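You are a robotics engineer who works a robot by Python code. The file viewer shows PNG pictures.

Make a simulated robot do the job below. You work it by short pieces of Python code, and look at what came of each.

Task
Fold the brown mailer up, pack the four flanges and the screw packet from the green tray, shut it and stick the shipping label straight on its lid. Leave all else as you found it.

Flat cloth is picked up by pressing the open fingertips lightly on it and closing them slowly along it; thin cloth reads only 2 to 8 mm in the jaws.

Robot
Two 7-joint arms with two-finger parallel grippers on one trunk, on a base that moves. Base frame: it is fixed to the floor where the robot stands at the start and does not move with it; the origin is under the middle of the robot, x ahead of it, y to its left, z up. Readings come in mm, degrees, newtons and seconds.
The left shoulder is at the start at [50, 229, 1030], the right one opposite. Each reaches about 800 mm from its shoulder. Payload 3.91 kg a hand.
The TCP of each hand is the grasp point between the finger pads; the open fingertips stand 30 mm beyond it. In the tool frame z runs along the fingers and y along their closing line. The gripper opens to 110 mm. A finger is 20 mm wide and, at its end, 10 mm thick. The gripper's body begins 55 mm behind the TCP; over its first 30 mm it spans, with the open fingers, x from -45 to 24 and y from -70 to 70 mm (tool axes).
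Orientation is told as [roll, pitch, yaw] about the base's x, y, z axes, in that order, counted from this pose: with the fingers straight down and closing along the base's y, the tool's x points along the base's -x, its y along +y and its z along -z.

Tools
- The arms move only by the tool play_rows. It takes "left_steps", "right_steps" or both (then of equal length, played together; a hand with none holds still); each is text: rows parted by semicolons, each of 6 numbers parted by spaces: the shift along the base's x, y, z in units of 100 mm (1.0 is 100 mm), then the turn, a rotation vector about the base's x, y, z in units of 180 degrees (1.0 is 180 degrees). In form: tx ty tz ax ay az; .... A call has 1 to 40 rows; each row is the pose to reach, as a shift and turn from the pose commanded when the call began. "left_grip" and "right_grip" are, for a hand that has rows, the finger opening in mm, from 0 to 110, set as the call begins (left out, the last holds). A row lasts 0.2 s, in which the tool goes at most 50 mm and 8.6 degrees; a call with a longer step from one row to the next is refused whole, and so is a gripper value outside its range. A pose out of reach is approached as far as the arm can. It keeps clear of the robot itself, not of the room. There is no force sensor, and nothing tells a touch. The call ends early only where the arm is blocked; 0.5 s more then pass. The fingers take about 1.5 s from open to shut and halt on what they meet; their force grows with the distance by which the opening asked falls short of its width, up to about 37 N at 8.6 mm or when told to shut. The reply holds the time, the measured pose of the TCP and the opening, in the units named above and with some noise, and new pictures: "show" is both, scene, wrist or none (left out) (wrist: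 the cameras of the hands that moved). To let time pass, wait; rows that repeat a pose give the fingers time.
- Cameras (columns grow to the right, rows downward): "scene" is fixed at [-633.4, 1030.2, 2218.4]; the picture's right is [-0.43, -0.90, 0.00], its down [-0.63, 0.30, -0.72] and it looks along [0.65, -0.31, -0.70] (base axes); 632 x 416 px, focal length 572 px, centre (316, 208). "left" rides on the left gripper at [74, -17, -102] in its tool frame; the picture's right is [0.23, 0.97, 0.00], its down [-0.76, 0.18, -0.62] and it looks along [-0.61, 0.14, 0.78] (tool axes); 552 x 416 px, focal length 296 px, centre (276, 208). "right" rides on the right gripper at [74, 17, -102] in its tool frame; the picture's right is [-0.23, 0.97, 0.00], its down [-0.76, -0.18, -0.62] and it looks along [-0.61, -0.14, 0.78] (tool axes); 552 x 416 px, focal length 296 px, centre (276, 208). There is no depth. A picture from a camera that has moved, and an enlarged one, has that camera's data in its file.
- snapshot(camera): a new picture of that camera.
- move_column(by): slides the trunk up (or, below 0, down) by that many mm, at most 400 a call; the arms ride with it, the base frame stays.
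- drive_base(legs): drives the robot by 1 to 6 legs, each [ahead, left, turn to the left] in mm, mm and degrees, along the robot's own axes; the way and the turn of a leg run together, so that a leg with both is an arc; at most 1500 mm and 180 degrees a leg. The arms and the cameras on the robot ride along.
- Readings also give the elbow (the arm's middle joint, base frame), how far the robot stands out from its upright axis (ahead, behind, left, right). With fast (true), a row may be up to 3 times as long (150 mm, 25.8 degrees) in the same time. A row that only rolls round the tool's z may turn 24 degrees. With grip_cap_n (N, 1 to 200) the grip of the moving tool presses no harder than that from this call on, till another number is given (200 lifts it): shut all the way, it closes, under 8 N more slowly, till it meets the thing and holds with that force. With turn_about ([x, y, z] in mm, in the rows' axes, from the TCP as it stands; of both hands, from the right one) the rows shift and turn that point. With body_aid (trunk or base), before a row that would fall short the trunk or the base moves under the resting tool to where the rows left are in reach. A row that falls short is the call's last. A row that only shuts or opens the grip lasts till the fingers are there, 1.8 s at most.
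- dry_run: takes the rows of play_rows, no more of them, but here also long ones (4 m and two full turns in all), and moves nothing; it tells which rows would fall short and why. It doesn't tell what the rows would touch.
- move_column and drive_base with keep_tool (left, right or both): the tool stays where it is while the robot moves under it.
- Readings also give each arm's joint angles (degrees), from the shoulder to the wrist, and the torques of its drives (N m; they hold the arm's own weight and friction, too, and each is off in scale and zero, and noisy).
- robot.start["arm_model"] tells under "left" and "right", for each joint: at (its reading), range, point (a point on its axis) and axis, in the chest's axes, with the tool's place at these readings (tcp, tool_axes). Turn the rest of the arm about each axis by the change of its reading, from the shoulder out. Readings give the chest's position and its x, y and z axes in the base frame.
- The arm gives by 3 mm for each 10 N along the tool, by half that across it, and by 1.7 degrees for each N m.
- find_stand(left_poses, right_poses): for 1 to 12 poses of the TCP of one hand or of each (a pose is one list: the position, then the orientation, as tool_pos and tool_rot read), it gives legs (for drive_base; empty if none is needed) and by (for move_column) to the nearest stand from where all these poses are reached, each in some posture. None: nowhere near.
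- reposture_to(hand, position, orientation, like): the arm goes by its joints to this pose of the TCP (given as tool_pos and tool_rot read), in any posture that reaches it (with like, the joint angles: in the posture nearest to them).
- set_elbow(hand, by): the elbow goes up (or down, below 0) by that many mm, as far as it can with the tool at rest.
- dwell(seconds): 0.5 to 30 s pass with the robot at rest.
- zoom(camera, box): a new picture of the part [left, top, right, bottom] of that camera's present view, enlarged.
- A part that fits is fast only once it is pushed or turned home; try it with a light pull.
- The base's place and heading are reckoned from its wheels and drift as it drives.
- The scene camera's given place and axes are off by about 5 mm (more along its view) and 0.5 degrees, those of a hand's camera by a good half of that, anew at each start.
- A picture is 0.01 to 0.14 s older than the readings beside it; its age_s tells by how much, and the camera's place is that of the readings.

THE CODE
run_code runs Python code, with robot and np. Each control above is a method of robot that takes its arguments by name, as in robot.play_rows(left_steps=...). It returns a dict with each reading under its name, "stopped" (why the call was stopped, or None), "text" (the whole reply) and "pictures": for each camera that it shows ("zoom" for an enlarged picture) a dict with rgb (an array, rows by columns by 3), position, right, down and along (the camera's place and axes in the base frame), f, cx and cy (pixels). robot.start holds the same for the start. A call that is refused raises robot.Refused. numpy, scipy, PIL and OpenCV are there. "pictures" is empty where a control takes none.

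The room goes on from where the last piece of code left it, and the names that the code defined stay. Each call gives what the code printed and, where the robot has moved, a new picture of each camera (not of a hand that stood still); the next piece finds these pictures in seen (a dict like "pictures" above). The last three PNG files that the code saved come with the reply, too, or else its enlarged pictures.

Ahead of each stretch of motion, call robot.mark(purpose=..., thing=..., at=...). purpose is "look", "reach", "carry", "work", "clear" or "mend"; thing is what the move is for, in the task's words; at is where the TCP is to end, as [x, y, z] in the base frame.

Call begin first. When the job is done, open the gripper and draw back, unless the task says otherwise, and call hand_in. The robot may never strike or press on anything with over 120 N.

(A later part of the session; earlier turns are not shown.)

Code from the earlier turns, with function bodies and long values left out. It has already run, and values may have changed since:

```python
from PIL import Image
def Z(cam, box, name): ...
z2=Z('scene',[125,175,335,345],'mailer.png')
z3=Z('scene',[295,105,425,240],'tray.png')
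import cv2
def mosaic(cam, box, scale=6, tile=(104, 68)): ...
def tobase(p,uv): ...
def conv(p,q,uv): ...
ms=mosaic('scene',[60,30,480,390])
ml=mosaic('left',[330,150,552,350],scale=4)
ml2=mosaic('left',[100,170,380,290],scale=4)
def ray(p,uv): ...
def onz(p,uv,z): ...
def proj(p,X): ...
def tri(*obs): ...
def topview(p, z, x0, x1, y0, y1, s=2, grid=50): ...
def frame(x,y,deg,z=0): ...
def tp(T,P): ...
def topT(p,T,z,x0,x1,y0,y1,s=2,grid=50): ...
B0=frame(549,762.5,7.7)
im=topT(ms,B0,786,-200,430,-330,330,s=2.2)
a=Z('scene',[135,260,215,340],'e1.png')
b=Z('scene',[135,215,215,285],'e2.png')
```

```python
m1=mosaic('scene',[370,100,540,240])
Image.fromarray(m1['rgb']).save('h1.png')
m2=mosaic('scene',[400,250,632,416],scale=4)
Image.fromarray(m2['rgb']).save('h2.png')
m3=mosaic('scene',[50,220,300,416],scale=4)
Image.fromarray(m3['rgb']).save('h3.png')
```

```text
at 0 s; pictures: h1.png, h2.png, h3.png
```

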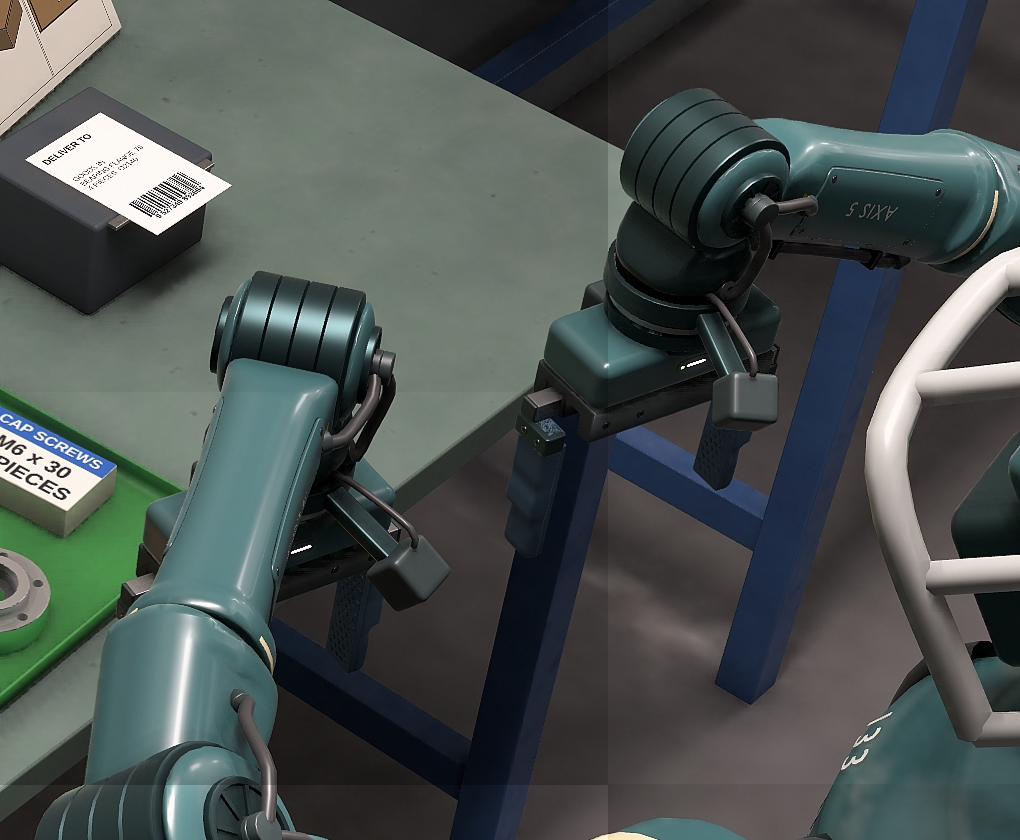

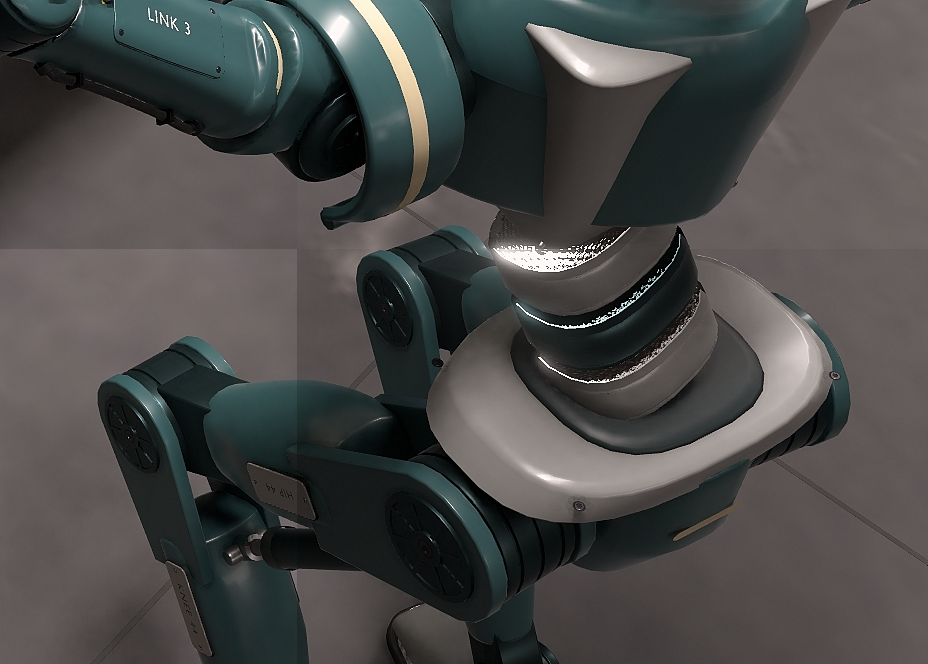

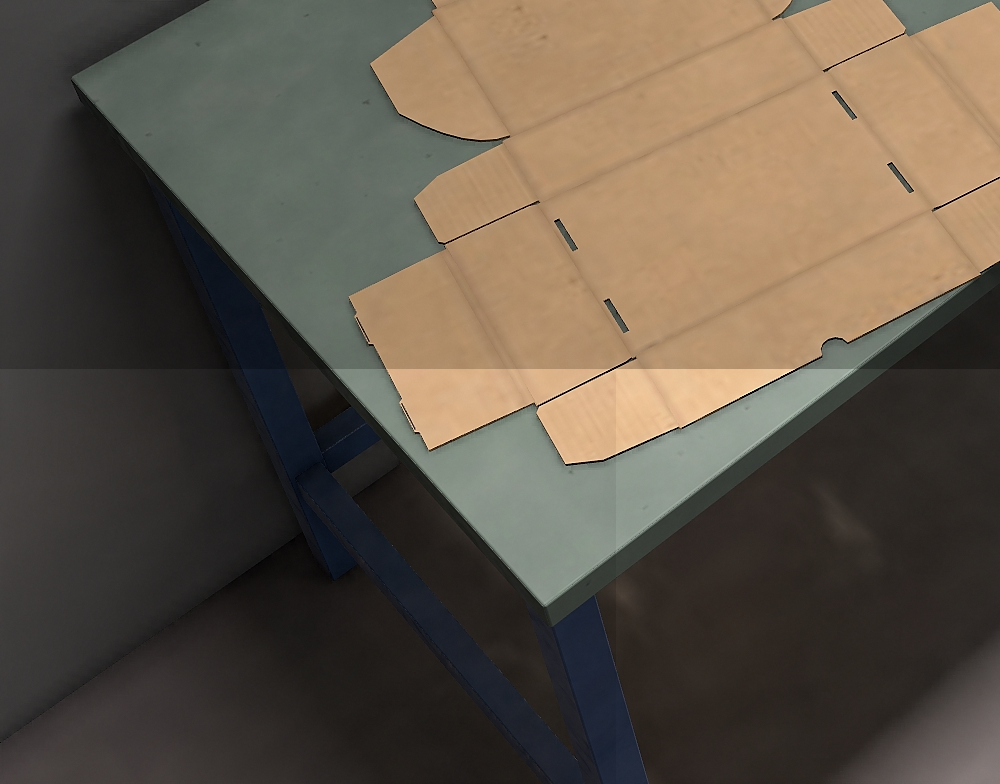

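```python
ZT=784
print('table corners',onz(m3,(550,606),ZT),onz(m3,(72,78),ZT),onz(m3,(998,272),ZT))
def ony(p,uv,y):
    o,d=ray(p,uv); return o+d*(y-o[1])/d[1]
for y in (160,190,220):
    print(y,'knee',ony(m2,(130,432),y),'hip',ony(m2,(430,552),y),'rknee', ony(m2,(385,305),y-300))
print('hip R far',[ony(m2,(848,380),y) for y in(-160,-190,-220)])
for z in (740,700): print('leg',onz(m3,(555,628),z),onz(m3,(597,598),z))
from scipy.spatial.transform import Rotation as Rot
AM=robot.start['arm_model']
def fk_all(h,q):
    m=AM[h];T=np.eye(4);pts=[];axs=[]
    for i in range(7):
        p=np.array(m['point'][i]);a=np.array(m['axis'][i]);a=a/np.linalg.norm(a)
        pts.append(tp(T,p));axs.append(T[:3,:3]@a)
        R=Rot.from_rotvec(a*np.radians(q[i]-m['at'][i])).as_matrix()
        J=np.eye(4);J[:3,:3]=R;J[:3,3]=p-R@p
        T=T@J
    E=np.eye(4);E[:3,:3]=np.array(m['tool_axes']).T;E[:3,3]=m['tcp']
    return T@E,np.array(pts),np.array(axs)
for h in('left','right'):
    T,p,a=fk_all(h,[0,0,0,0,0,0,0]);print(h,T.round(2),p,a)
# hand outline check
for h in ('right',):
    P=np.array(robot.start[h+'_tool_pos']);R0=np.diag([-1,1,-1.])
    im=m1['rgb'].copy()
    def dbox(im,p,T,lo,hi,col):
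        c=np.array([[x,y,z] for x in(lo[0],hi[0]) for y in(lo[1],hi[1]) for z in(lo[2],hi[2])])
        uv=proj(p,tp(T,c))
        for i in range(8):
            for b in(1,2,4):
                if not i&b: cv2.line(im,tuple(uv[i].astype(int).tolist()),tuple(uv[i|b].astype(int).tolist()),col,1,cv2.LINE_AA)
    T=np.eye(4);T[:3,:3]=R0;T[:3,3]=P
    dbox(im,m1,T,(-24,-70,-85),(24,70,-55),(255,255,0))
    dbox(im,m1,T,(-10,55,-55),(10,65,30),(255,0,0));dbox(im,m1,T,(-10,-65,-55),(10,-55,30),(255,0,0))
    dbox(im,m1,T,(70,13,-106),(78,21,-98),(0,255,0))
    dbox(im,m1,T,(-40,-40,-230),(40,40,-150),(0,255,255))
    Image.fromarray(im[50:620,450:950]).resize((1000,1140),Image.LANCZOS).save('hand.png')
```

```text
table corners [265.8 999.1 784. ] [ 926.6 1225.8  784. ] [398.2 597.7 784. ]
160 knee [199.4 160.  358.2] hip [-116.9  160.   665. ] rknee [ 210.5 -140.   357.5]
190 knee [170.7 190.  422.3] hip [-134.7  190.   718.6] rknee [ 188.9 -110.   405.2]
220 knee [142.  220.  486.5] hip [-152.5  220.   772.1] rknee [167.2 -80.  452.9]
hip R far [array([-167.8, -160. ,  751.1]), array([-156.1, -190. ,  714.1]), array([-144.4, -220. ,  677.2])]
leg [275.  999.9 740. ] [285.1 965.8 740. ]
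leg [299.5 999.1 700. ] [309.9 964.1 700. ]
left [[  -1.    -0.    -0.    50. ]
 [  -0.     1.    -0.   228.9]
 [   0.    -0.    -1.  -799.9]
 [   0.     0.     0.     1. ]] [[  50.   164.6    0. ]
 [  50.   229.     0. ]
 [  50.   229.   -93. ]
 [  70.   229.  -310. ]
 [  50.   228.9 -405.9]
 [  50.   228.9 -609.9]
 [  50.   228.9 -664.9]] [[ 0. -1.  0.]
 [ 1.  0. -0.]
 [ 0.  0.  1.]
 [ 0. -1.  0.]
 [ 0.  0.  1.]
 [-0. -1.  0.]
 [ 0.  0.  1.]]
right [[  -1.    -0.    -0.    49.9]
 [  -0.     1.    -0.  -229. ]
 [   0.    -0.    -1.  -800. ]
 [   0.     0.     0.     1. ]] [[  50.  -164.6    0. ]
 [  50.  -229.     0. ]
 [  50.  -229.   -93. ]
 [  70.  -229.1 -310. ]
 [  49.9 -229.1 -406. ]
 [  49.9 -229.  -610. ]
 [  49.9 -229.  -665. ]] [[ 0. -1.  0.]
 [-1.  0. -0.]
 [-0.  0. -1.]
 [-0. -1.  0.]
 [-0.  0. -1.]
 [ 0. -1.  0.]
 [-0. -0. -1.]]
at 0 s; pictures: hand.png
```

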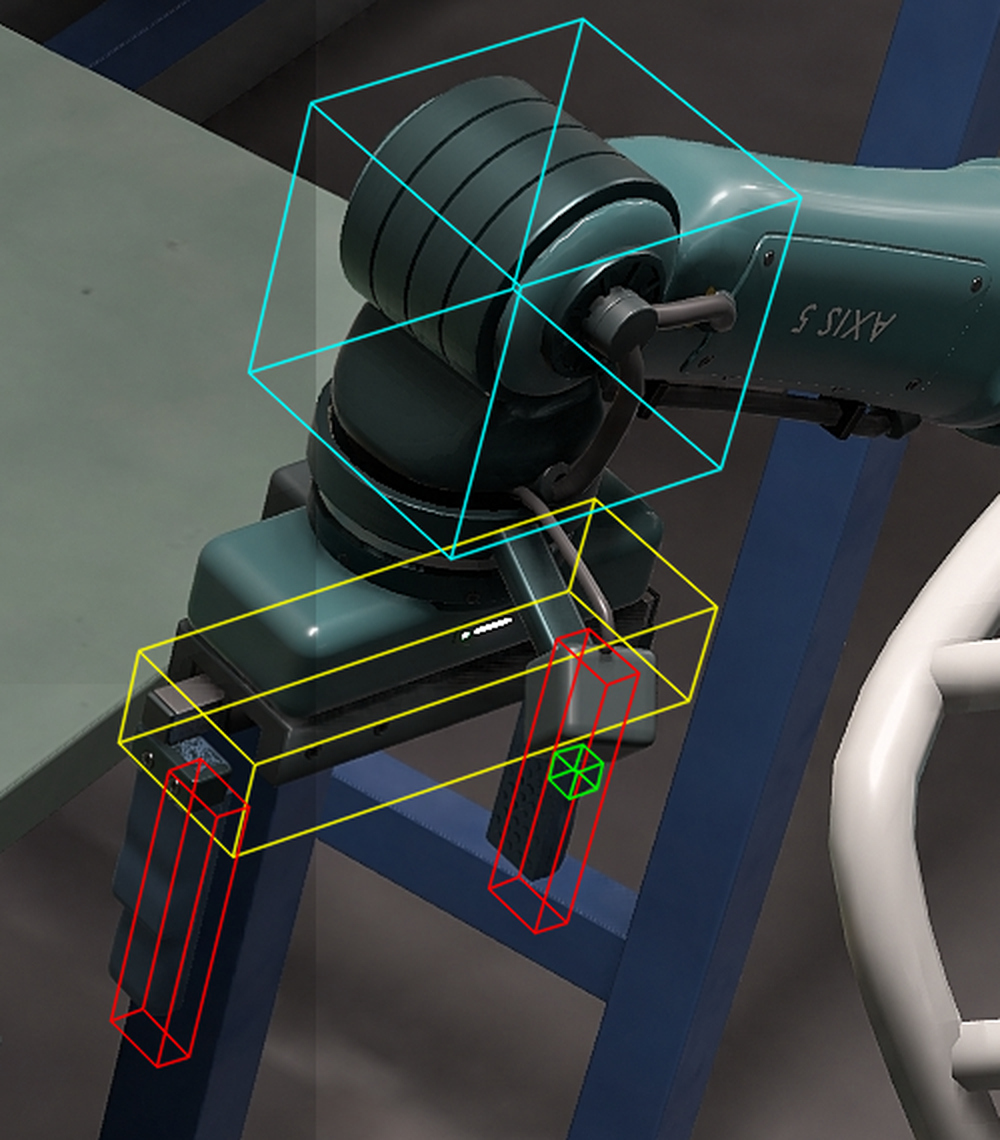

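```python
from scipy.optimize import least_squares
from scipy.spatial.transform import Slerp
R0=np.diag([-1.,1,-1])
def PT(p,R):
    T=np.eye(4);T[:3,:3]=R;T[:3,3]=p;return T
def rpy2R(r): return Rot.from_euler('xyz',r,degrees=True).as_matrix()@R0
def R2rpy(R): return Rot.from_matrix(R@R0).as_euler('xyz',degrees=True)
def RV(axis,deg):
    a=np.array(axis,float);return Rot.from_rotvec(a/np.linalg.norm(a)*np.radians(deg)).as_matrix()
def Rzx(z,x):
    z=np.array(z,float);z/=np.linalg.norm(z);x=np.array(x,float);x-=z*(x@z);x/=np.linalg.norm(x)
    return np.stack([x,np.cross(z,x),z],1)
def tip(p,R,off=(0,0,30)): # pose whose tool point 'off' is at p
    return PT(np.array(p,float)-R@np.array(off,float),R)
def meas(r,h): return PT(r[h+'_tool_pos'],rpy2R(r[h+'_tool_rot']))
def ik(h,T,q0,wq=0.02):
    rg=np.array(AM[h]['range'])
    def f(q):
        M=fk_all(h,q)[0]
        return np.r_[M[:3,3]-T[:3,3],Rot.from_matrix(M[:3,:3]@T[:3,:3].T).as_rotvec()*300,wq*(q-q0)]
    s=least_squares(f,np.clip(q0,rg[:,0]+2.1,rg[:,1]-2.1),bounds=(rg[:,0]+2,rg[:,1]-2))
    return s.x,np.linalg.norm(s.fun[:6])
F=frame(418,946.6,7.7,ZT)
CH=frame(-3,900,0.3,1030)
def inch(T): return np.linalg.inv(CH)@T
def forkpose(side,ang,vt=160,b=58):
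    # side=+1 back wall, -1 front wall; left hand, horizontal, in box frame
    a=np.radians(ang);d=np.array([side*np.cos(a),0,np.sin(a)])
    return tip(np.array([side*89.5,vt,1])+b*d,Rzx([0,-1,0],d))
for q0 in ([40,50,20,50,-100,90,-20],[40,50,20,50,70,-90,160]):
    q=np.array(q0,float);print()
    for s,a in [(1,0),(1,60),(1,120),(-1,0),(-1,60),(-1,120)]:
        q,e=ik('left',inch(F@forkpose(s,a)),q);print(s,a,q,round(e,1),tp(CH,fk_all('left',q)[1][3]))
    for nm,T in [('flap',tip([0,270,-15],Rzx([0,-.77,-.64],[-1,0,0]))),('top',tip([0,170,135],R0)),('down',tip([0,130,20],R0))]:
        q,e=ik('left',inch(F@T),q);print(nm,q,round(e,1),tp(CH,fk_all('left',q)[1][3]))
for q0 in (AM['right']['at'],[30,40,-20,90,60,-70,0]):
    q=np.array(q0,float);print()
    for nm,T in [('p0',tip([95,-240,0],RV([0,1,0],-35)@R0)),('p1',tip([-10,-40,0],RV([0,1,0],-35)@R0)),('up',tip([-10,-40,0],R0))]:
        q,e=ik('right',inch(F@T),q);print(nm,q,round(e,1),tp(CH,fk_all('right',q)[1][3]))
```

```text
1 0 [ 36.5  17.8  13.6  50.2 -84.3 104.1  -0.1] 0.0 [ 235.6 1229.5  805.5]
1 60 [ 30.7  15.7  18.6  69.5 -82.8 105.3 -46. ] 0.0 [ 213.1 1220.1  784.6]
1 120 [ 20.7  11.5  24.7  86.  -82.1 108.1 -99.4] 0.0 [ 169.3 1199.6  753.8]
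-1 0 [ -16.9    1.    35.3  118.2  -72.9  113.  -164.2] 0.0 [ -28.9 1145.9  729. ]
-1 60 [-15.7  13.8  29.3 121.4 -64.9  99.5 -97.2] 0.0 [ -18.5 1212.5  737.7]
-1 120 [ -9.1  26.5  18.7 111.8 -60.8  88.7 -41.4] 0.0 [  20.2 1273.2  755.9]
flap [   3.1   44.7   14.9  100.7  -83.4  100.1 -160.9] 0.0 [  75.6 1351.   814.6]
top [  84.7   49.6  -62.3  113.9  -83.3  113.  -107.8] 0.0 [ 258.9 1355.  1019.6]
down [  73.    45.7  -70.9  115.6  -97.9  101.1 -105.4] 0.0 [ 266.7 1338.9  969. ]

1 0 [ 40.6  37.8 -34.4  50.2 140.5 -85.6 170. ] 0.0 [ 221.4 1311.2  849.7]
1 60 [ 31.   40.8 -19.8  69.6 134.2 -81.9 122.9] 0.0 [ 184.1 1327.3  834.7]
1 120 [ 15.3  37.7  -3.3  86.  126.5 -82.5  70.2] 0.0 [ 129.  1318.4  798.1]
-1 0 [-26.9  18.2  24.4 118.2 117.  -94.1   8. ] 0.0 [ -70.4 1233.2  761.4]
-1 60 [-26.9  36.7  19.1 121.4 129.3 -77.7  69.2] 0.0 [ -49.  1319.1  803.2]
-1 120 [-15.8  53.2   3.3 111.8 141.7 -67.2 120.1] 0.0 [  13.4 1378.1  846.9]
flap [ -1.5  61.1   4.2 100.7 110.3 -83.5  15.2] 0.0 [  60.5 1401.4  880.9]
top [  84.8   49.6  -62.3  113.9   96.8 -113.    72.2] 0.0 [ 258.9 1355.  1019.7]
down [  73.    45.7  -70.9  115.6   82.1 -101.1   74.6] 0.0 [ 266.7 1338.9  969.1]

p0 [  77.9   49.5  -87.5  111.1 -130.    67.5 -118.6] 0.0 [261.3 449.7 985.6]
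p1 [  75.2   18.7  -90.4  122.1 -139.6   95.8  -87.2] 0.0 [338.7 592.5 953.1]
up [  73.3   13.5  -75.4   96.9 -105.2  102.  -107.8] 0.0 [342.8 619.  946.7]

p0 [ 35.8  29.2 -31.3 111.1  28.7 -92.7  31.1] 0.0 [224.1 530.  816.5]
p1 [  37.1    7.6  -57.6  122.     9.  -113.    55.6] 0.0 [243.6 648.  789.7]
up [  62.4    9.5  -62.7   96.9   63.3 -113.    67.8] 0.0 [326.1 639.3 895.1]
at 0 s; pictures: none, as the robot has not moved
```

```python
S0={k:robot.start['pictures'][k] for k in ('left','right','scene')}
mr0=mosaic('right',[320,100,552,260],scale=4)
robot.mark(purpose='reach',thing='brown mailer',at=[347,917,1046])
r=robot.drive_base(legs=[[0,900,0]])
print(r['text'])
```

```text
t: 8.1
left_tool_pos: [327.6, 1173.5, 1054.4]
left_tool_rot: [0.0, 0.1, -0.5]
left_width: 110.1
left_joint angles: [-8.1, 126.2, 37.1, 119.1, -46.3, 92.3, -135.3]
left_joint torques: [9.03, 4.55, 5.58, -3.38, 0.05, 0.03, -0.08]
left_elbow: [107.2, 1376.6, 1221.6]
right_tool_pos: [361.6, 918.3, 1045.3]
right_tool_rot: [0.0, 0.0, -0.6]
right_width: 109.7
right_joint angles: [102.1, 7.9, -64.5, 95.4, -74.0, 115.2, -86.2]
right_joint torques: [11.99, 0.6, 3.75, -1.16, -0.03, 0.04, 0.15]
right_elbow: [360.0, 647.4, 1103.4]
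trunk travel left (down, up): [-250.0, 253.0]
robot x, y, heading: [7.7, 903.7, -0.5]
stands out: [414.0, 295.0, 547.0, 313.0]
chest position: [9.6, 904.4, 1030.4]
chest axes: [[1.0, -0.0079, 0.0], [0.0079, 1.0, -0.0003], [0.0, 0.0003, 1.0]]
at 8 s; pictures: scene, right, left, 077_zoom.png, 078_zoom.png, 079_zoom.png
```

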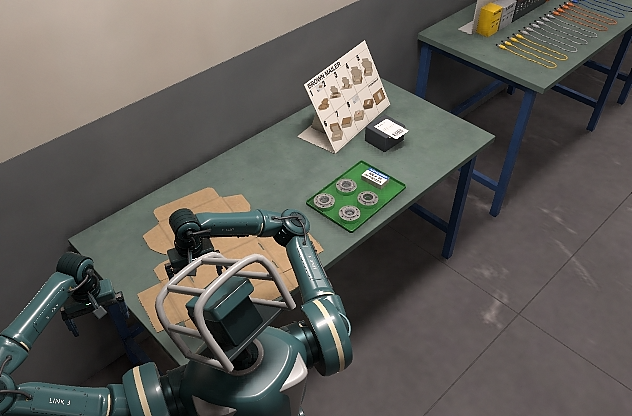

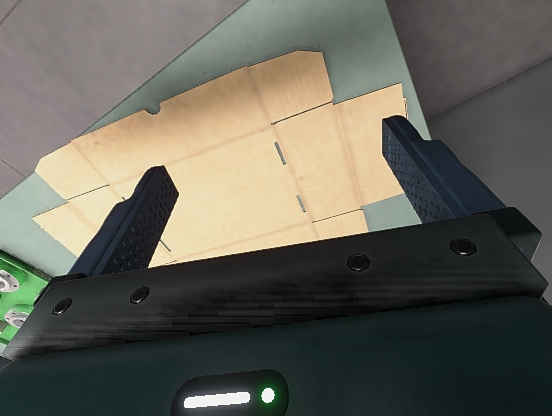

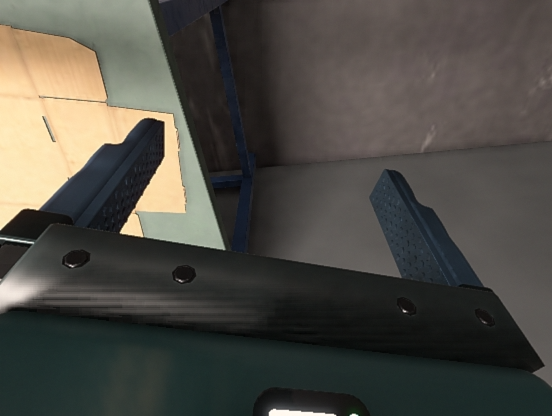

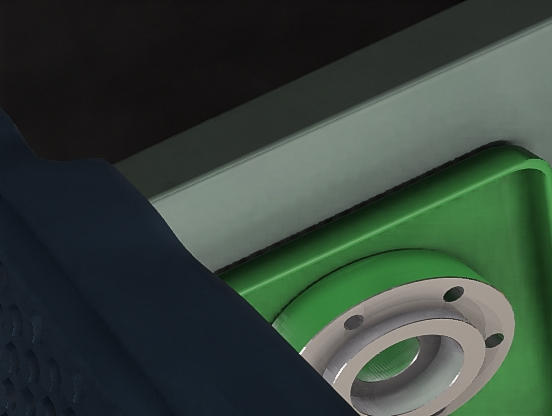

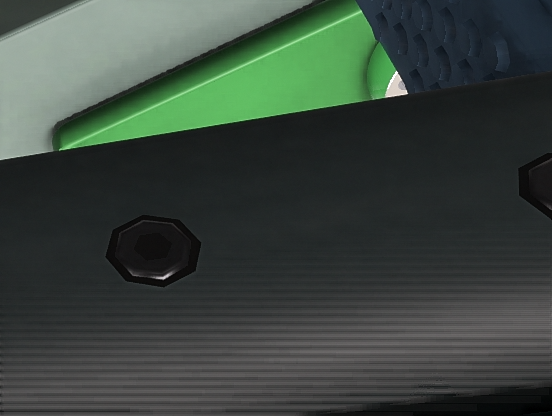

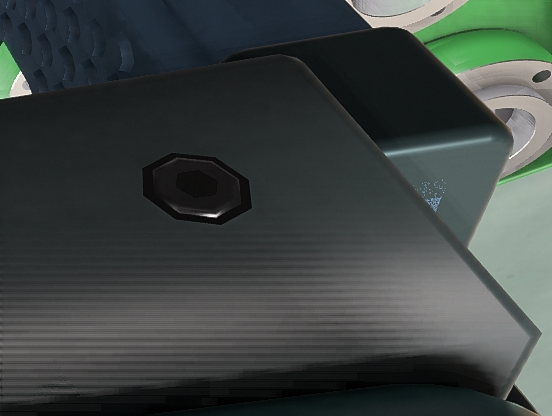

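```python
def avgpose(cam,n=8):
    ps=[robot.snapshot(camera=cam)['pictures'][cam] for _ in range(n)]
    pos=np.mean([p['position'] for p in ps],0)
    R=Rot.from_matrix([np.stack([p['right'],p['down'],p['along']],1) for p in ps]).mean().as_matrix()
    return dict(position=pos,right=R[:,0],down=R[:,1],along=R[:,2]),np.std([p['position'] for p in ps],0)
def shot(cam,box=None,scale=3,name=None):
    if box is None: box=[0,0,552,290] if cam!='scene' else [0,150,400,416]
    m=mosaic(cam,box,scale)
    if cam!='scene':
        a,s=avgpose(cam);m.update(a)
    m['cam']=cam
    if name: Image.fromarray(m['rgb']).save(name)
    return m
print(avgpose('left'))
r1=shot('right',[0,0,460,280],3,'r1.png')
l1=shot('left',[0,0,276,280],3,'l1.png')
s1=shot('scene',[20,170,340,380],4,'s1.png')
```

```text
({'position': array([ 255. , 1159.4, 1158. ]), 'right': array([-0.2,  1. , -0. ]), 'down': array([0.8, 0.2, 0.6]), 'along': array([ 0.6,  0.1, -0.8])}, array([0., 0., 0.]))
at 8 s; pictures: r1.png, l1.png, s1.png
```

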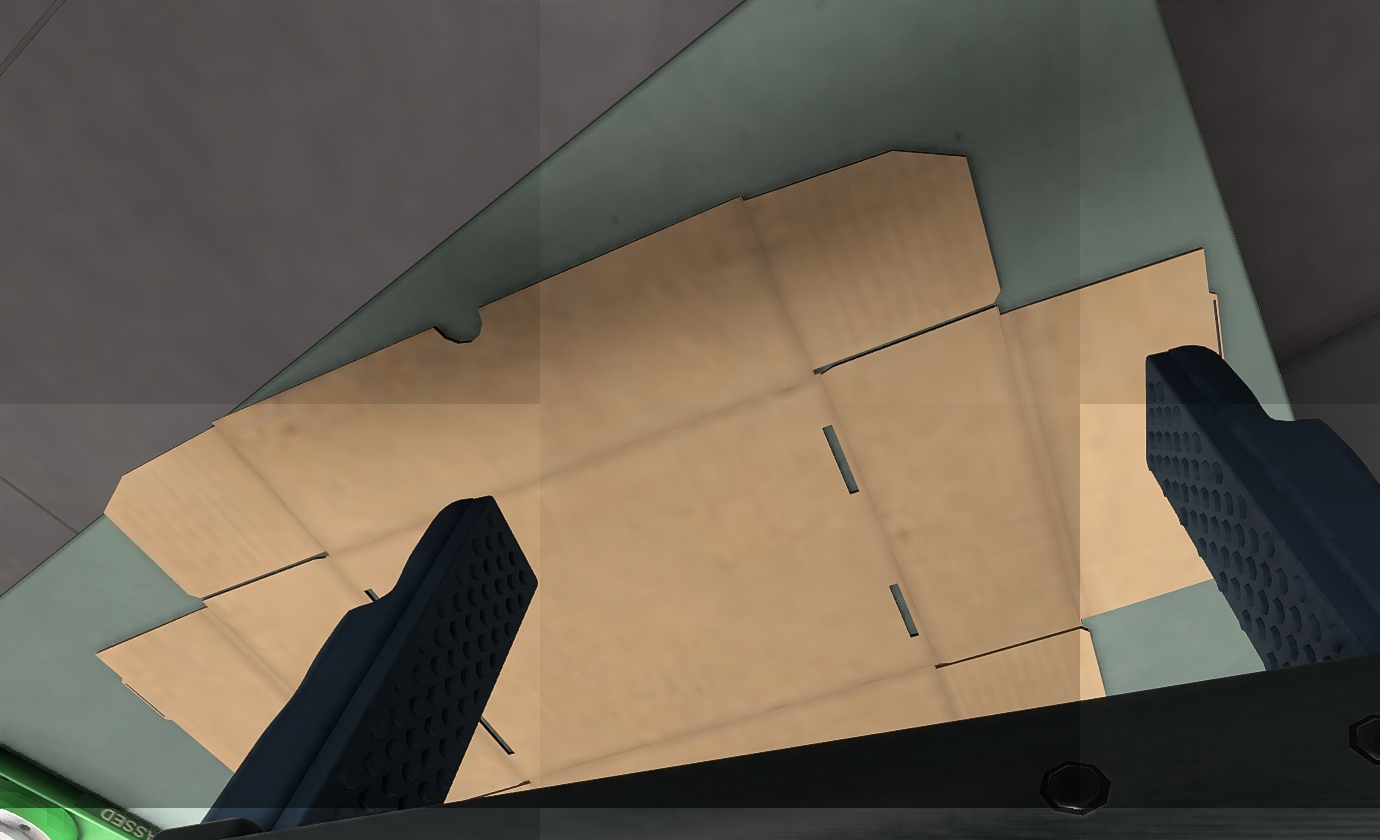

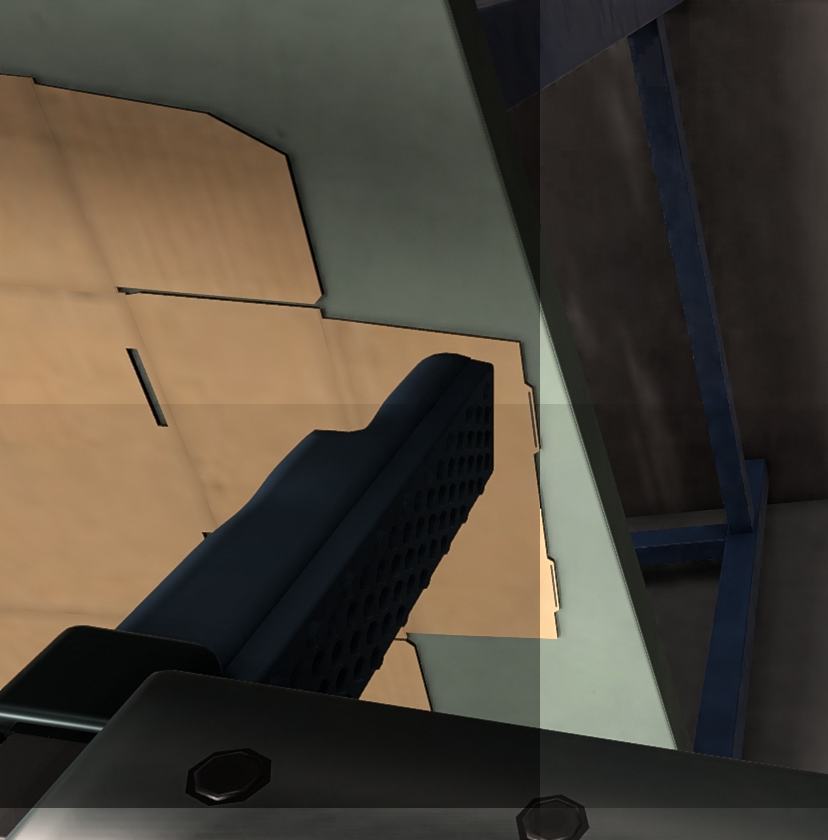

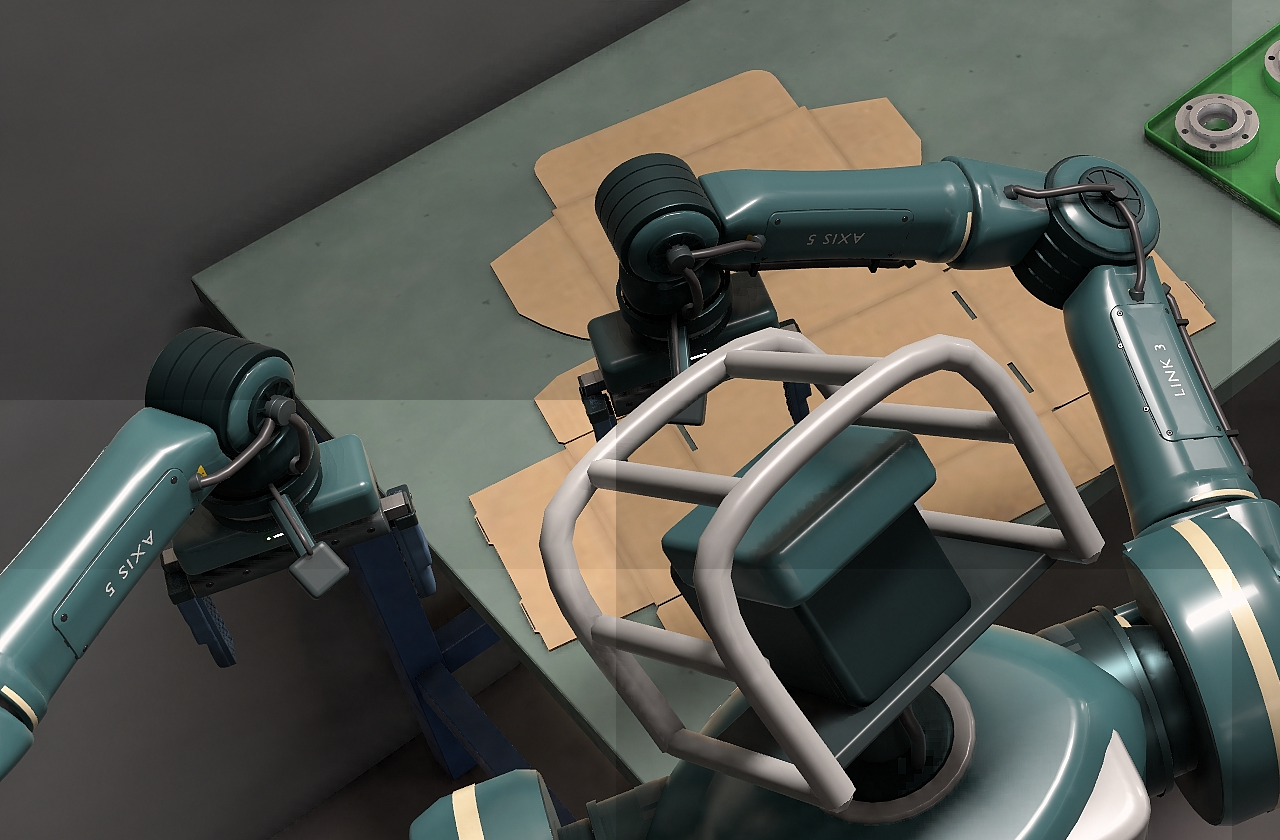

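```python
last=r
for h,m in (('right',r1),('left',l1)):
    T=meas(last,h);w=last[h+'_width']/2
    print(h,proj(m,tp(T,[[10,-w,30],[-10,-w,30],[10,w,30],[-10,w,30]])))
pairs={'FLwallcorner':((742,197),(34,77)),'earch1':((892,151),(207,114)),'earch2':((966,157),(286,155)),'slit':((815,373),(118,291)),'flapF':((1204,249),(520,342)),'slotF':((828,427),(132,350)),'slotB':((854,492),(163,426))}
for k,(a,b) in pairs.items(): print(k,tri((r1,a),(l1,b)))
for nm,m in (('r',r1),('l',l1)):
    Image.fromarray(topT(m,B0,786,-260,200,-330,380,s=2)).save(nm+'top.png')
```

```text
right [[ 509.   485. ]
 [ 557.   578.1]
 [1171.3  344.4]
 [1170.   458.7]]
left [[ 480.7  345.7]
 [ 481.7  459.3]
 [1141.7  489.5]
 [1093.9  581.6]]
FLwallcorner (array([365.8, 881. , 772.5]), [0.3, 0.3])
earch1 (array([364.2, 941.2, 772.2]), [0.1, 0.1])
earch2 (array([372.7, 968.3, 771.8]), [0.0, 0.0])
slit (array([442.6, 891.5, 773.6]), [0.5, 0.5])
flapF (array([ 429.4, 1057.9,  770.3]), [0.1, 0.1])
slotF (array([468.9, 891.1, 774.1]), [0.5, 0.5])
slotB (array([505.9, 895.2, 772.9]), [0.7, 0.7])
at 8 s; pictures: rtop.png, ltop.png
```

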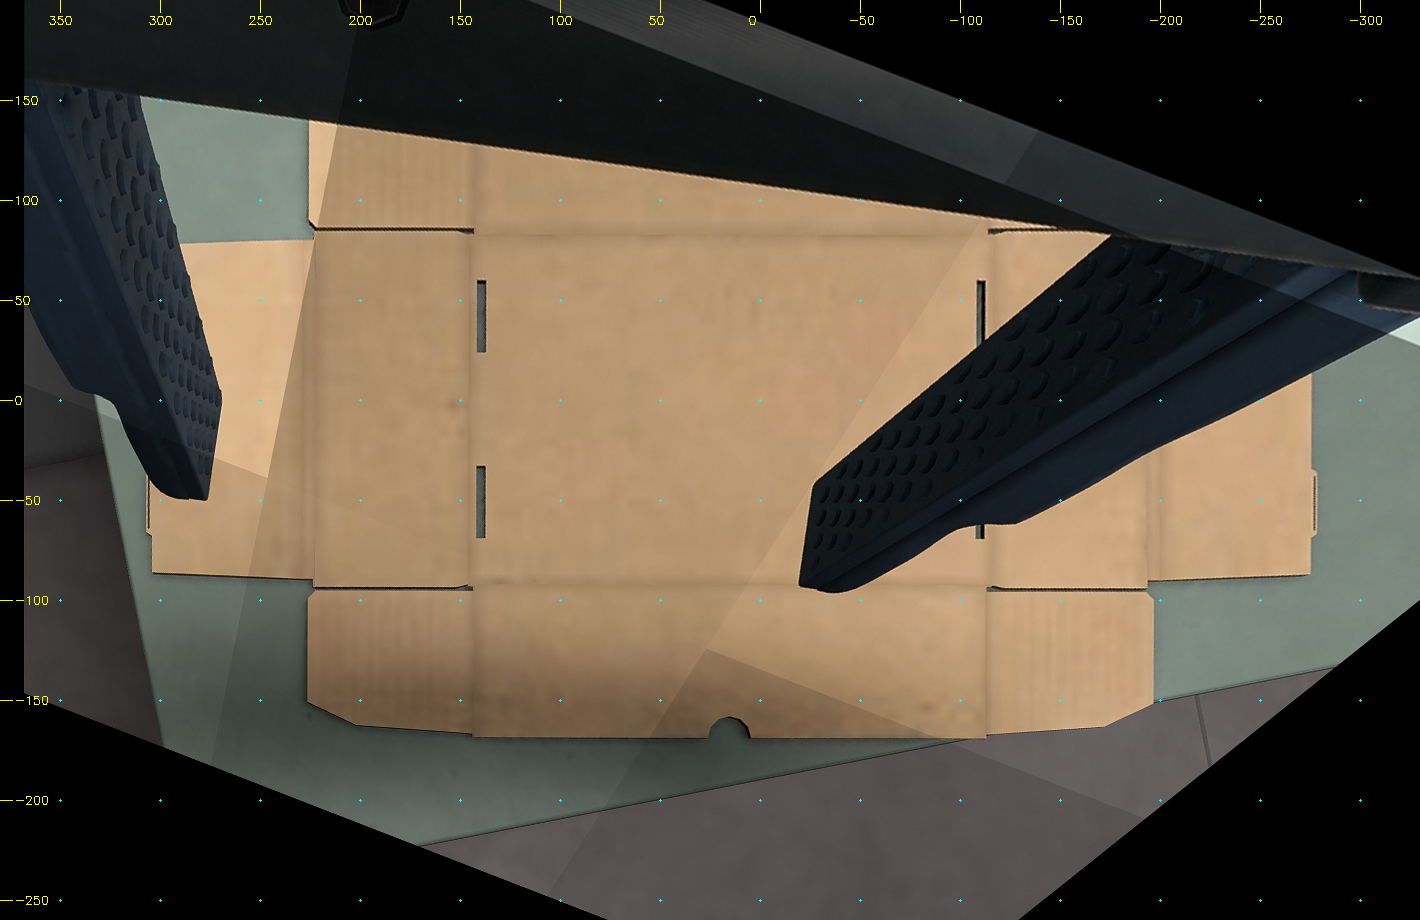

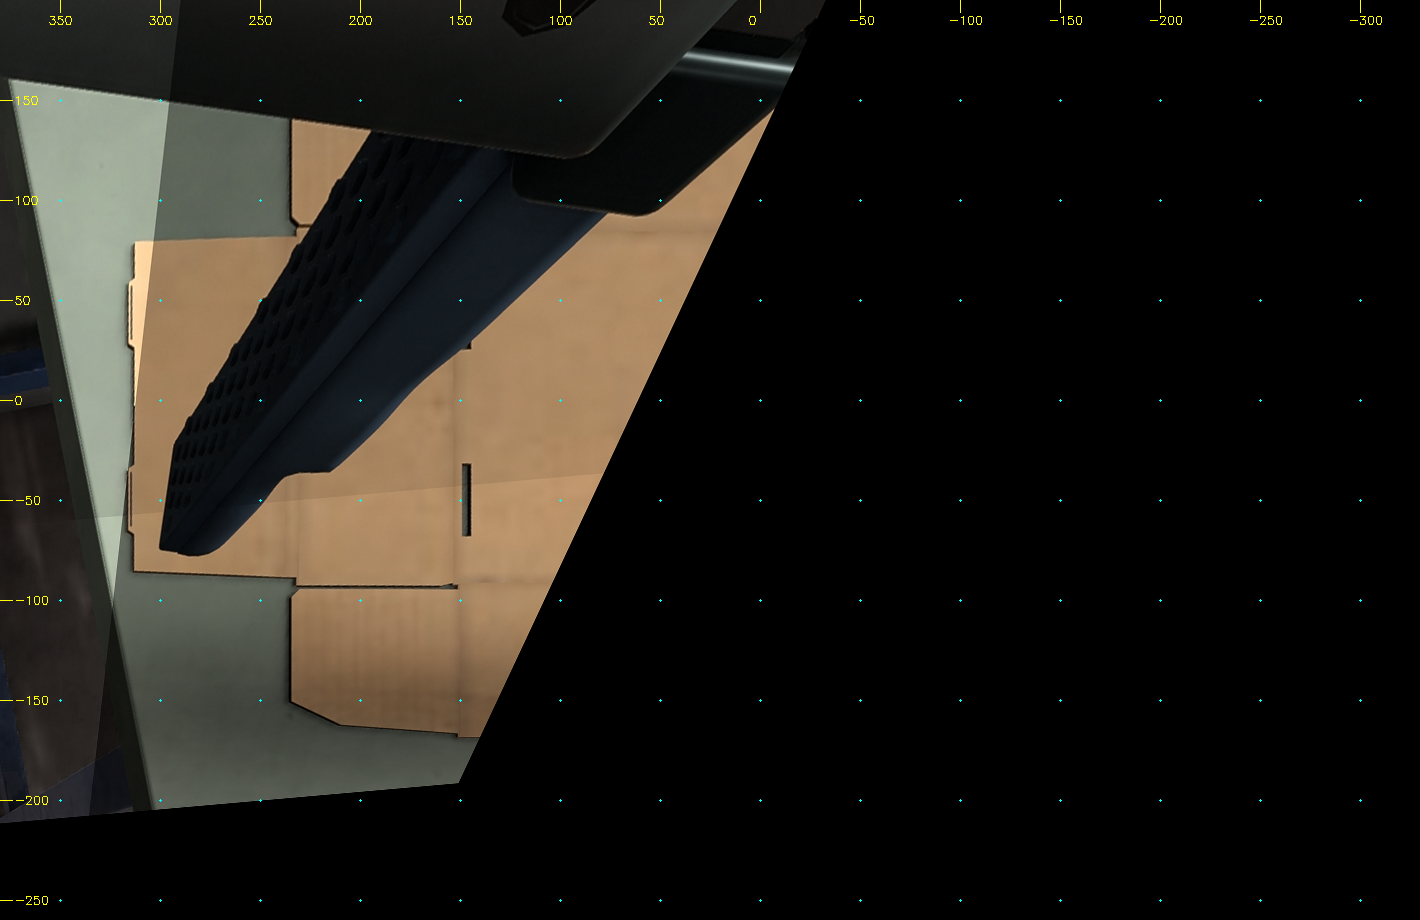

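```python
def crop(cam,c,half=20,scale=6):
    m=mosaic(cam,[c[0]-half,c[1]-half,c[0]+half,c[1]+half],scale);return m
tiles=[];TIPM={}
for cam,cs in (('right',[(168,181),(386,136)]),('left',[(160,138),(376,186)])):
    row=[]
    for c in cs:
        m=mosaic(cam,[c[0]-30,c[1]-30,c[0]+30,c[1]+30],6);TIPM[cam,c]=m
        im=np.clip(m['rgb'].astype(float)*1.8,0,255).astype(np.uint8)
        row.append(im)
    tiles.append(np.hstack(row))
Image.fromarray(np.vstack(tiles)).resize((1440,1440),Image.LANCZOS).save('tips.png')
```

```text
at 8 s; pictures: tips.png
```

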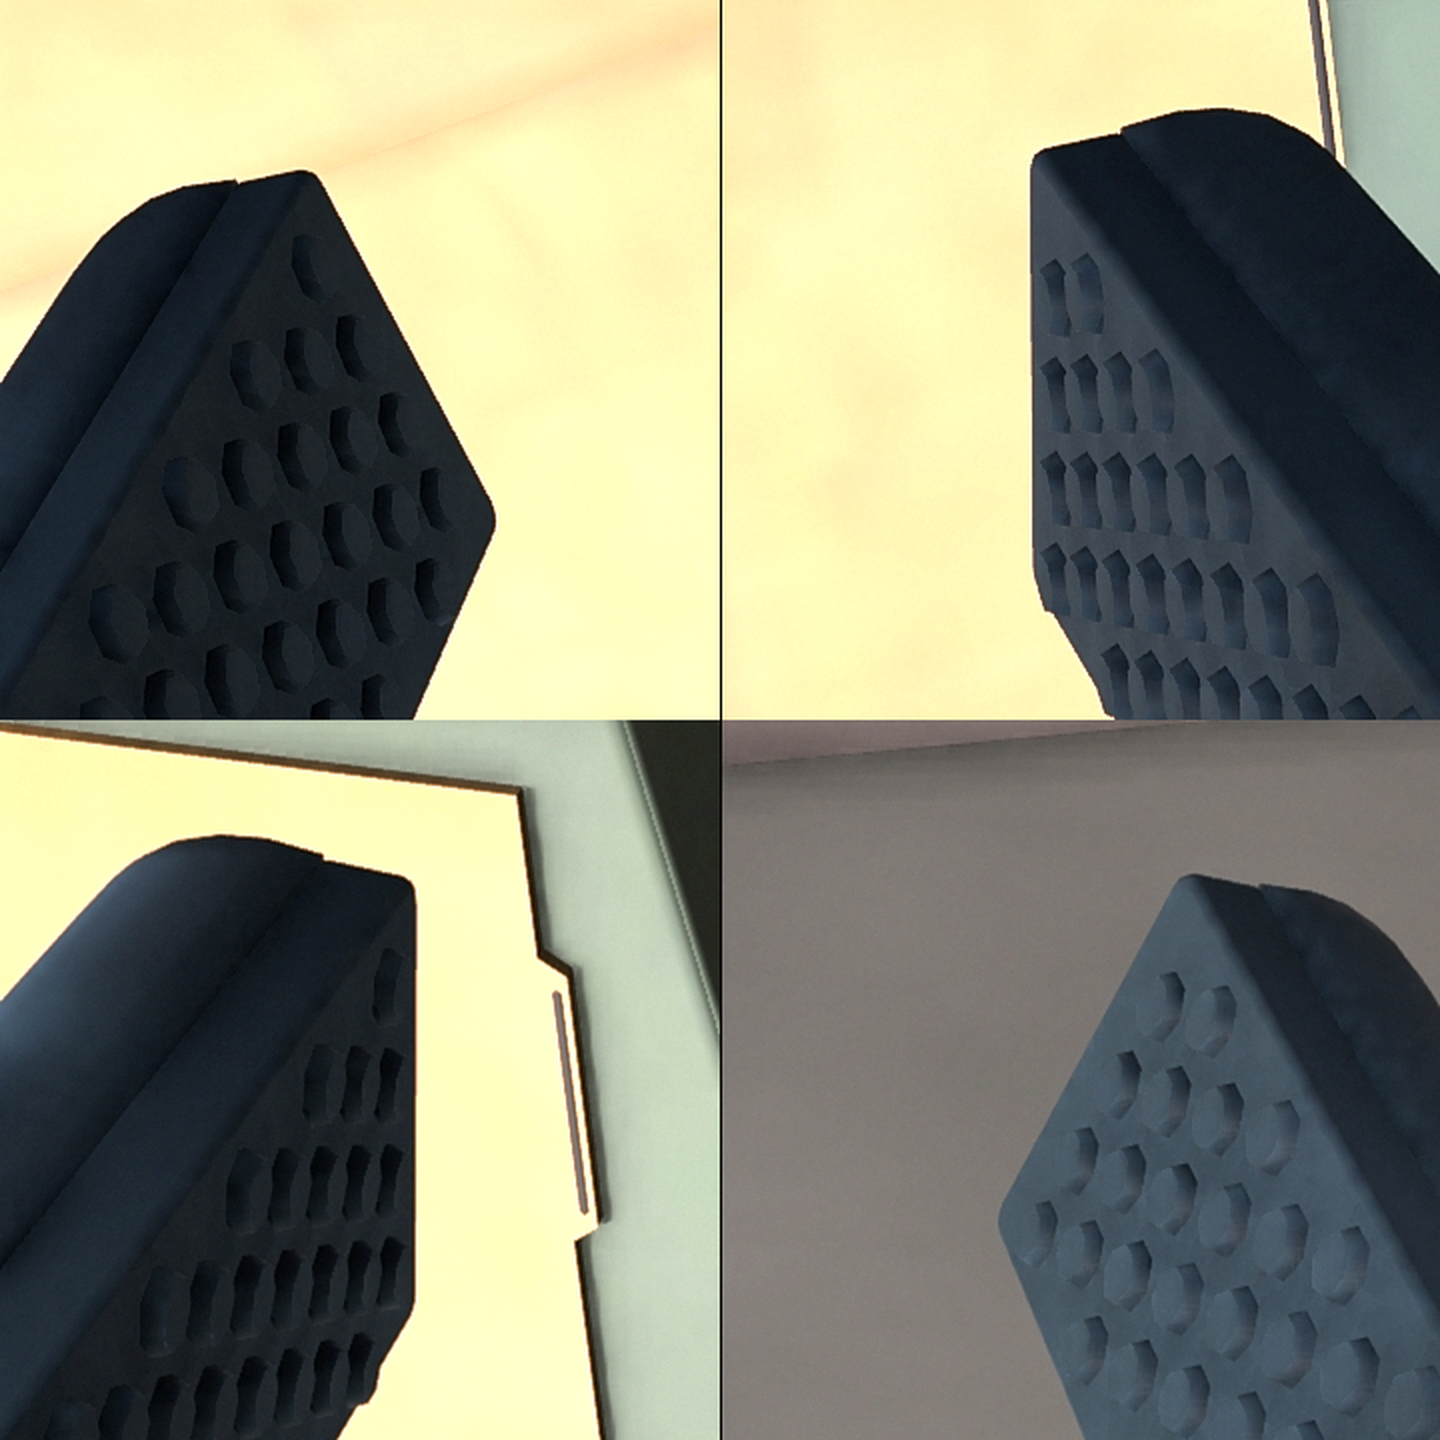

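```python
def camT(p): return PT(p['position'],np.stack([p['right'],p['down'],p['along']],1))
def setT(p,T):
    q=dict(p);q['position']=T[:3,3].copy();q['right']=T[:3,0].copy();q['down']=T[:3,1].copy();q['along']=T[:3,2].copy();return q
def dT(d): return PT(d[:3],Rot.from_rotvec(np.radians(d[3:6])).as_matrix())
FE={'wc':(-167,131),'e1':(-161.5,190.5),'e2':(-150,215),'sF':(-90.3,131),'sB':(90.3,131),'fF':(-83.5,295),'fB':(83.5,295),'lid':(343,123),'d1':(312.5,191.5),'d2':(244.5,191.5)}
o=np.array([400,850])
obs_s=[('wc',1,(560,932)),('wc',-1,(1010,701)),('e1',1,(445,980)),('e2',1,(389,986)),('e1',-1,(1101,645)),('e2',-1,(1128,610)),('sF',1,(494,826)),('sF',-1,(938,604)),('sB',1,(349,593)),('sB',-1,(776,396)),('fF',1,(184,963)),('fB',1,(63,735)),('fF',-1,(1184,472)),('fB',-1,(1027,293)),('lid',1,(188,305)),('lid',-1,(568,150)),('d1',1,(95,386)),('d2',1,(138,460)),('d1',-1,(690,137)),('d2',-1,(742,200))]
obs_s=[(a,b,np.array(c)+o) for a,b,c in obs_s]
obs_r=[('wc',1,(742,197)),('wc',-1,(213,422)),('e1',1,(892,151)),('e2',1,(966,157)),('e1',-1,(123,476)),('e2',-1,(104,513)),('sF',1,(815,373)),('sF',-1,(328,554)),('sB',1,(935,666)),('sB',-1,(530,782)),('fF',1,(1204,249)),('fF',-1,(96,654))]
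obs_l=[('wc',1,(34,77)),('e1',1,(207,114)),('e2',1,(286,155)),('sF',1,(118,291)),('fF',1,(520,342)),('fB',1,(556,638))]
obs_l0=[('wc',-1,(636,84)),('sF',-1,(535,241)),('fF',-1,(141,222)),('e2',-1,(400,101)),('e1',-1,(480,83)),('sB',1,(840,551))]
tipobs={'right':[(164.1,164.8),(179.6,194.3),(381.9,118.7),(382.1,154.8)],'left':[(164.7,121.3),(164.6,157.2),(384.7,168.5),(368.9,197.8)]}
base1={h:robot.snapshot(camera=h)['pictures'][h] for h in('left','right')}
MOUNT={h:np.linalg.inv(meas(last,h))@camT(base1[h]) for h in('left','right')}
MOUNT0={h:np.linalg.inv(meas(robot.start,h))@camT(S0[h]) for h in('left','right')}
print(MOUNT['left'].round(3)[:3,3],MOUNT0['left'][:3,3],MOUNT['right'][:3,3],MOUNT0['right'][:3,3])
NOM={'left':PT([74,-17,-102],np.array([[0.2259,0.9741,0],[-0.7612,0.1765,-0.624],[-0.608,0.141,0.7814]]).T),'right':PT([74,17,-102],np.array([[-0.2259,0.9741,0],[-0.7612,-0.1765,-0.624],[-0.608,-0.141,0.7814]]).T)}
keys=list(FE)
def unpack(x):
    return dict(B=x[0:4],left=x[4:10],right=x[10:16],scene=x[16:22],odo=x[22:25],pad=x[25:28],fe=x[28:28+2*len(keys)].reshape(-1,2),n=x[28+2*len(keys):].reshape(3,6))
def resid(x,zt=None):
    P=unpack(x);B=frame(*P['B'][:3],P['B'][3]);O=frame(P['odo'][0],P['odo'][1],P['odo'][2]);out=[]
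    for m,cam,ob,st,n in((ms,'scene',obs_s,0,None),(r1,'right',obs_r,1,0),(l1,'left',obs_l,1,1),(ml,'left',obs_l0,0,2)):
        T=camT(m)@dT(P[cam])
        if n is not None: T=T@dT(P['n'][n])
        if st==0: T=O@T
        X=np.array([[P['fe'][keys.index(a)][0],b*P['fe'][keys.index(a)][1],0] for a,b,c in ob])
        out+=list(((proj(setT(m,T),tp(B,X))-np.array([c for a,b,c in ob]))/1.2).ravel())
    for h in('left','right'):
        w=55+P['pad'][1];a=10+P['pad'][0];z=30+P['pad'][2]
        out+=list(((proj(setT(base1[h],NOM[h]@dT(P[h])),[[a,-w,z],[-a,-w,z],[a,w,z],[-a,w,z]])-tipobs[h])/0.5).ravel())
        out+=list(P[h]/[3,3,4,.3,.3,.3])
    out+=list(P['scene']/[5,5,8,.5,.5,.5])+list(P['odo']/[15,15,.7])+list(P['pad']/[0.7,0.7,0.7])+list((P['n']/[.6,.6,.6,.07,.07,.07]).ravel())
    if zt is not None: out.append((P['B'][3]-zt)/0.4)
    return np.array(out)
x0=np.r_[549,775,7.7,778,np.zeros(24),np.array([FE[k] for k in keys]).ravel(),np.zeros(18)]
sol=least_squares(resid,x0);P=unpack(sol.x)
np.set_printoptions(precision=2)
sd=unpack(np.sqrt(np.diag(np.linalg.inv(sol.jac.T@sol.jac))))
for k in P: print(k,P[k],sd[k] if k in('B','left','right') else '')
print(np.sqrt(np.mean(sol.fun**2)))
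```

```text
[  72.7  -14.7 -103.5] [  74.2  -15.9 -104. ] [  72.    15.2 -103. ] [  71.9   15.1 -102.7]
B [3091.09 1119.92    7.68  777.92] [4029952.46  543361.78       0.13       2.35]
left [-0.8  -0.71  0.12 -0.18  0.22 -0.15] [0.39 0.62 1.58 0.15 0.13 0.09]
right [ 1.63  1.79 -1.12  0.09  0.25 -0.01] [0.45 0.65 1.59 0.16 0.14 0.1 ]
scene [-1.37  0.65 -9.56 -0.31 -0.03  0.3 ] 
odo [10.28  3.4   0.41] 
pad [-0.35  0.13  0.1 ] 
fe [[-2731.9    131.52]
 [-2726.1    190.84]
 [-2714.37   216.15]
 [-2655.33   131.67]
 [-2472.77   131.72]
 [-2647.78   296.2 ]
 [-2480.17   296.  ]
 [-2220.02   123.39]
 [-2251.36   192.21]
 [-2318.76   192.43]] 
n [[ 0.34 -0.21 -0.03  0.02  0.02  0.02]
 [-0.39 -0.11  0.13  0.01 -0.01 -0.01]
 [-0.04  0.19 -0.17 -0.02  0.01 -0.01]] 
0.5004838092578301
at 8 s; pictures: none, as the robot has not moved
```

```python
def resid2(x,zt=None):
    P=unpack(x);return np.r_[resid(x,zt),(P['fe'][3,0]+P['fe'][4,0])*10]
sol=least_squares(resid2,x0);P=unpack(sol.x)
print(P['B'],dict(zip(keys,P['fe'].round(1).tolist())))
CAL={k:dT(P[k]) for k in('left','right','scene')};ODO=frame(*P['odo'])
def cal(m,cam=None):
    cam=cam or m['cam'];T=camT(m)@CAL[cam]
    if cam=='scene':T=ODO@T
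    q=setT(m,T);q['cam']=cam;return q
ZB=P['B'][3];B=frame(*P['B'][:3],ZB)
Bi=np.linalg.inv(B)
r1c=cal(r1);l1c=cal(l1);msc=cal(ms,'scene');m3c=cal(m3,'scene')
print('front edge',[tp(Bi,onz(r1c,p,ZB-2)) for p in[(745,0),(0,597)]])
print('left edge',[tp(Bi,onz(r1c,p,ZB-2)) for p in[(1156,0),(1294,418)]],[tp(Bi,onz(l1c,p,ZB-2)) for p in[(449,0),(678,748)]])
print('corners',[tp(Bi,onz(m3c,p,ZB-2)) for p in[(550,606),(72,78)]])
CMD={h:meas(last,h) for h in('left','right')}
def lerp(A,Bm,t):
    rv=Rot.from_matrix(Bm[:3,:3]@A[:3,:3].T).as_rotvec()
    return PT(A[:3,3]+(Bm[:3,3]-A[:3,3])*t,Rot.from_rotvec(rv*t).as_matrix()@A[:3,:3])
def dist(A,Bm): return np.linalg.norm(A[:3,3]-Bm[:3,3]),np.degrees(Rot.from_matrix(Bm[:3,:3]@A[:3,:3].T).magnitude())
def dense(A,W,mm=35,deg=7):
    out=[]
    for T in W:
        d,a=dist(A,T);n=max(1,int(np.ceil(max(d/mm,a/deg)-1e-6)))
        out+=[lerp(A,T,(i+1)/n) for i in range(n)];A=T
    return out
def smooth(A,W,mm=38,deg=7.5,n=None,rad=0.35):
    # rounded path through waypoints with eased ends
    fine=[A]+dense(A,W,2,0.5)
    Ps=np.array([T[:3,3] for T in fine]);Q=Rot.from_matrix([T[:3,:3] for T in fine]).as_quat()
    for i in range(1,len(Q)):
        if Q[i]@Q[i-1]<0:Q[i]*=-1
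    from scipy.ndimage import uniform_filter1d
    k=max(1,int(rad*50))
    X=np.c_[Ps,Q];X=np.r_[[X[0]]*k,X,[X[-1]]*k];X=uniform_filter1d(X,2*(k//2)+1,axis=0,mode='nearest')
    fine=[PT(x[:3],Rot.from_quat(x[3:]).as_matrix()) for x in X]
    c=np.r_[0,np.cumsum([max(d/mm,a/deg) for d,a in(dist(fine[i],fine[i+1]) for i in range(len(fine)-1))])]
    N=n or max(2,int(np.ceil(c[-1]))+1)
    w=np.ones(N);w[0]=w[-1]=0.5;s=np.cumsum(w)/w.sum()*c[-1];out=[]
    for t in s:
        i=min(max(np.searchsorted(c,t)-1,0),len(c)-2);out.append(lerp(fine[i],fine[i+1],np.clip((t-c[i])/max(c[i+1]-c[i],1e-9),0,1)))
    out[-1]=W[-1];return out
def rows(A,L):
    return '; '.join(' '.join('%.5f'%v for v in np.r_[(T[:3,3]-A[:3,3])/100,Rot.from_matrix(T[:3,:3]@A[:3,:3].T).as_rotvec()/np.pi]) for T in L)
def report(r,hs=('left','right')):
    for h in hs:
        M=meas(r,h)
        print(h,'pos',M[:3,3],'err',M[:3,3]-CMD[h][:3,3],'ang %.1f'%dist(M,CMD[h])[1],'w',r[h+'_width'],'q',np.round(r[h+'_joint angles']).astype(int),'elb',np.round(r[h+'_elbow']).astype(int))
    print('t',r['t'],'stopped',r['stopped'],'chest',r['chest position'])
def play(L=None,R=None,lg=None,rg=None,dry=False,quiet=False,**kw):
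    global last
    n=max(len(L or []),len(R or []));a={}
    S={h:(X+[X[-1]]*(n-len(X))) for h,X in(('left',L),('right',R)) if X}
    for i in range(0,n,40):
        a={h+'_steps':rows(CMD[h],X[i:i+40]) for h,X in S.items()}
        if dry:
            r=robot.dry_run(**a);print(r['text']);return r
        if lg is not None and L:a['left_grip']=lg
        if rg is not None and R:a['right_grip']=rg
        r=robot.play_rows(**a,**kw);last=r
        for h,X in S.items():CMD[h]=X[i:i+40][-1]
        if r['stopped']:
            print(r['text']);report(r);raise RuntimeError('stopped')
    if not quiet: report(r)
    return r
def mark(p,t,T): robot.mark(purpose=p,thing=t,at=[float(v) for v in T[:3,3].round(1)])
```

```text
[550.03 777.31   7.68 777.92] {'wc': [-167.8, 131.5], 'e1': [-162.0, 190.8], 'e2': [-150.3, 216.1], 'sF': [-91.3, 131.7], 'sB': [91.3, 131.7], 'fF': [-83.7, 296.2], 'fB': [83.9, 296.0], 'lid': [344.0, 123.4], 'd1': [312.7, 192.2], 'd2': [245.3, 192.4]}
front edge [array([-224.35,  157.57,   -2.  ]), array([-130.41, -313.19,   -2.  ])]
left edge [array([-173.33,  290.15,   -2.  ]), array([  7.84, 326.35,  -2.  ])] [array([-205.66,  286.84,   -2.  ]), array([168.6 , 362.22,  -2.  ])]
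corners [array([-250.21,  272.95,   -2.  ]), array([439.2 , 413.02,  -2.  ])]
at 8 s; pictures: none, as the robot has not moved
```

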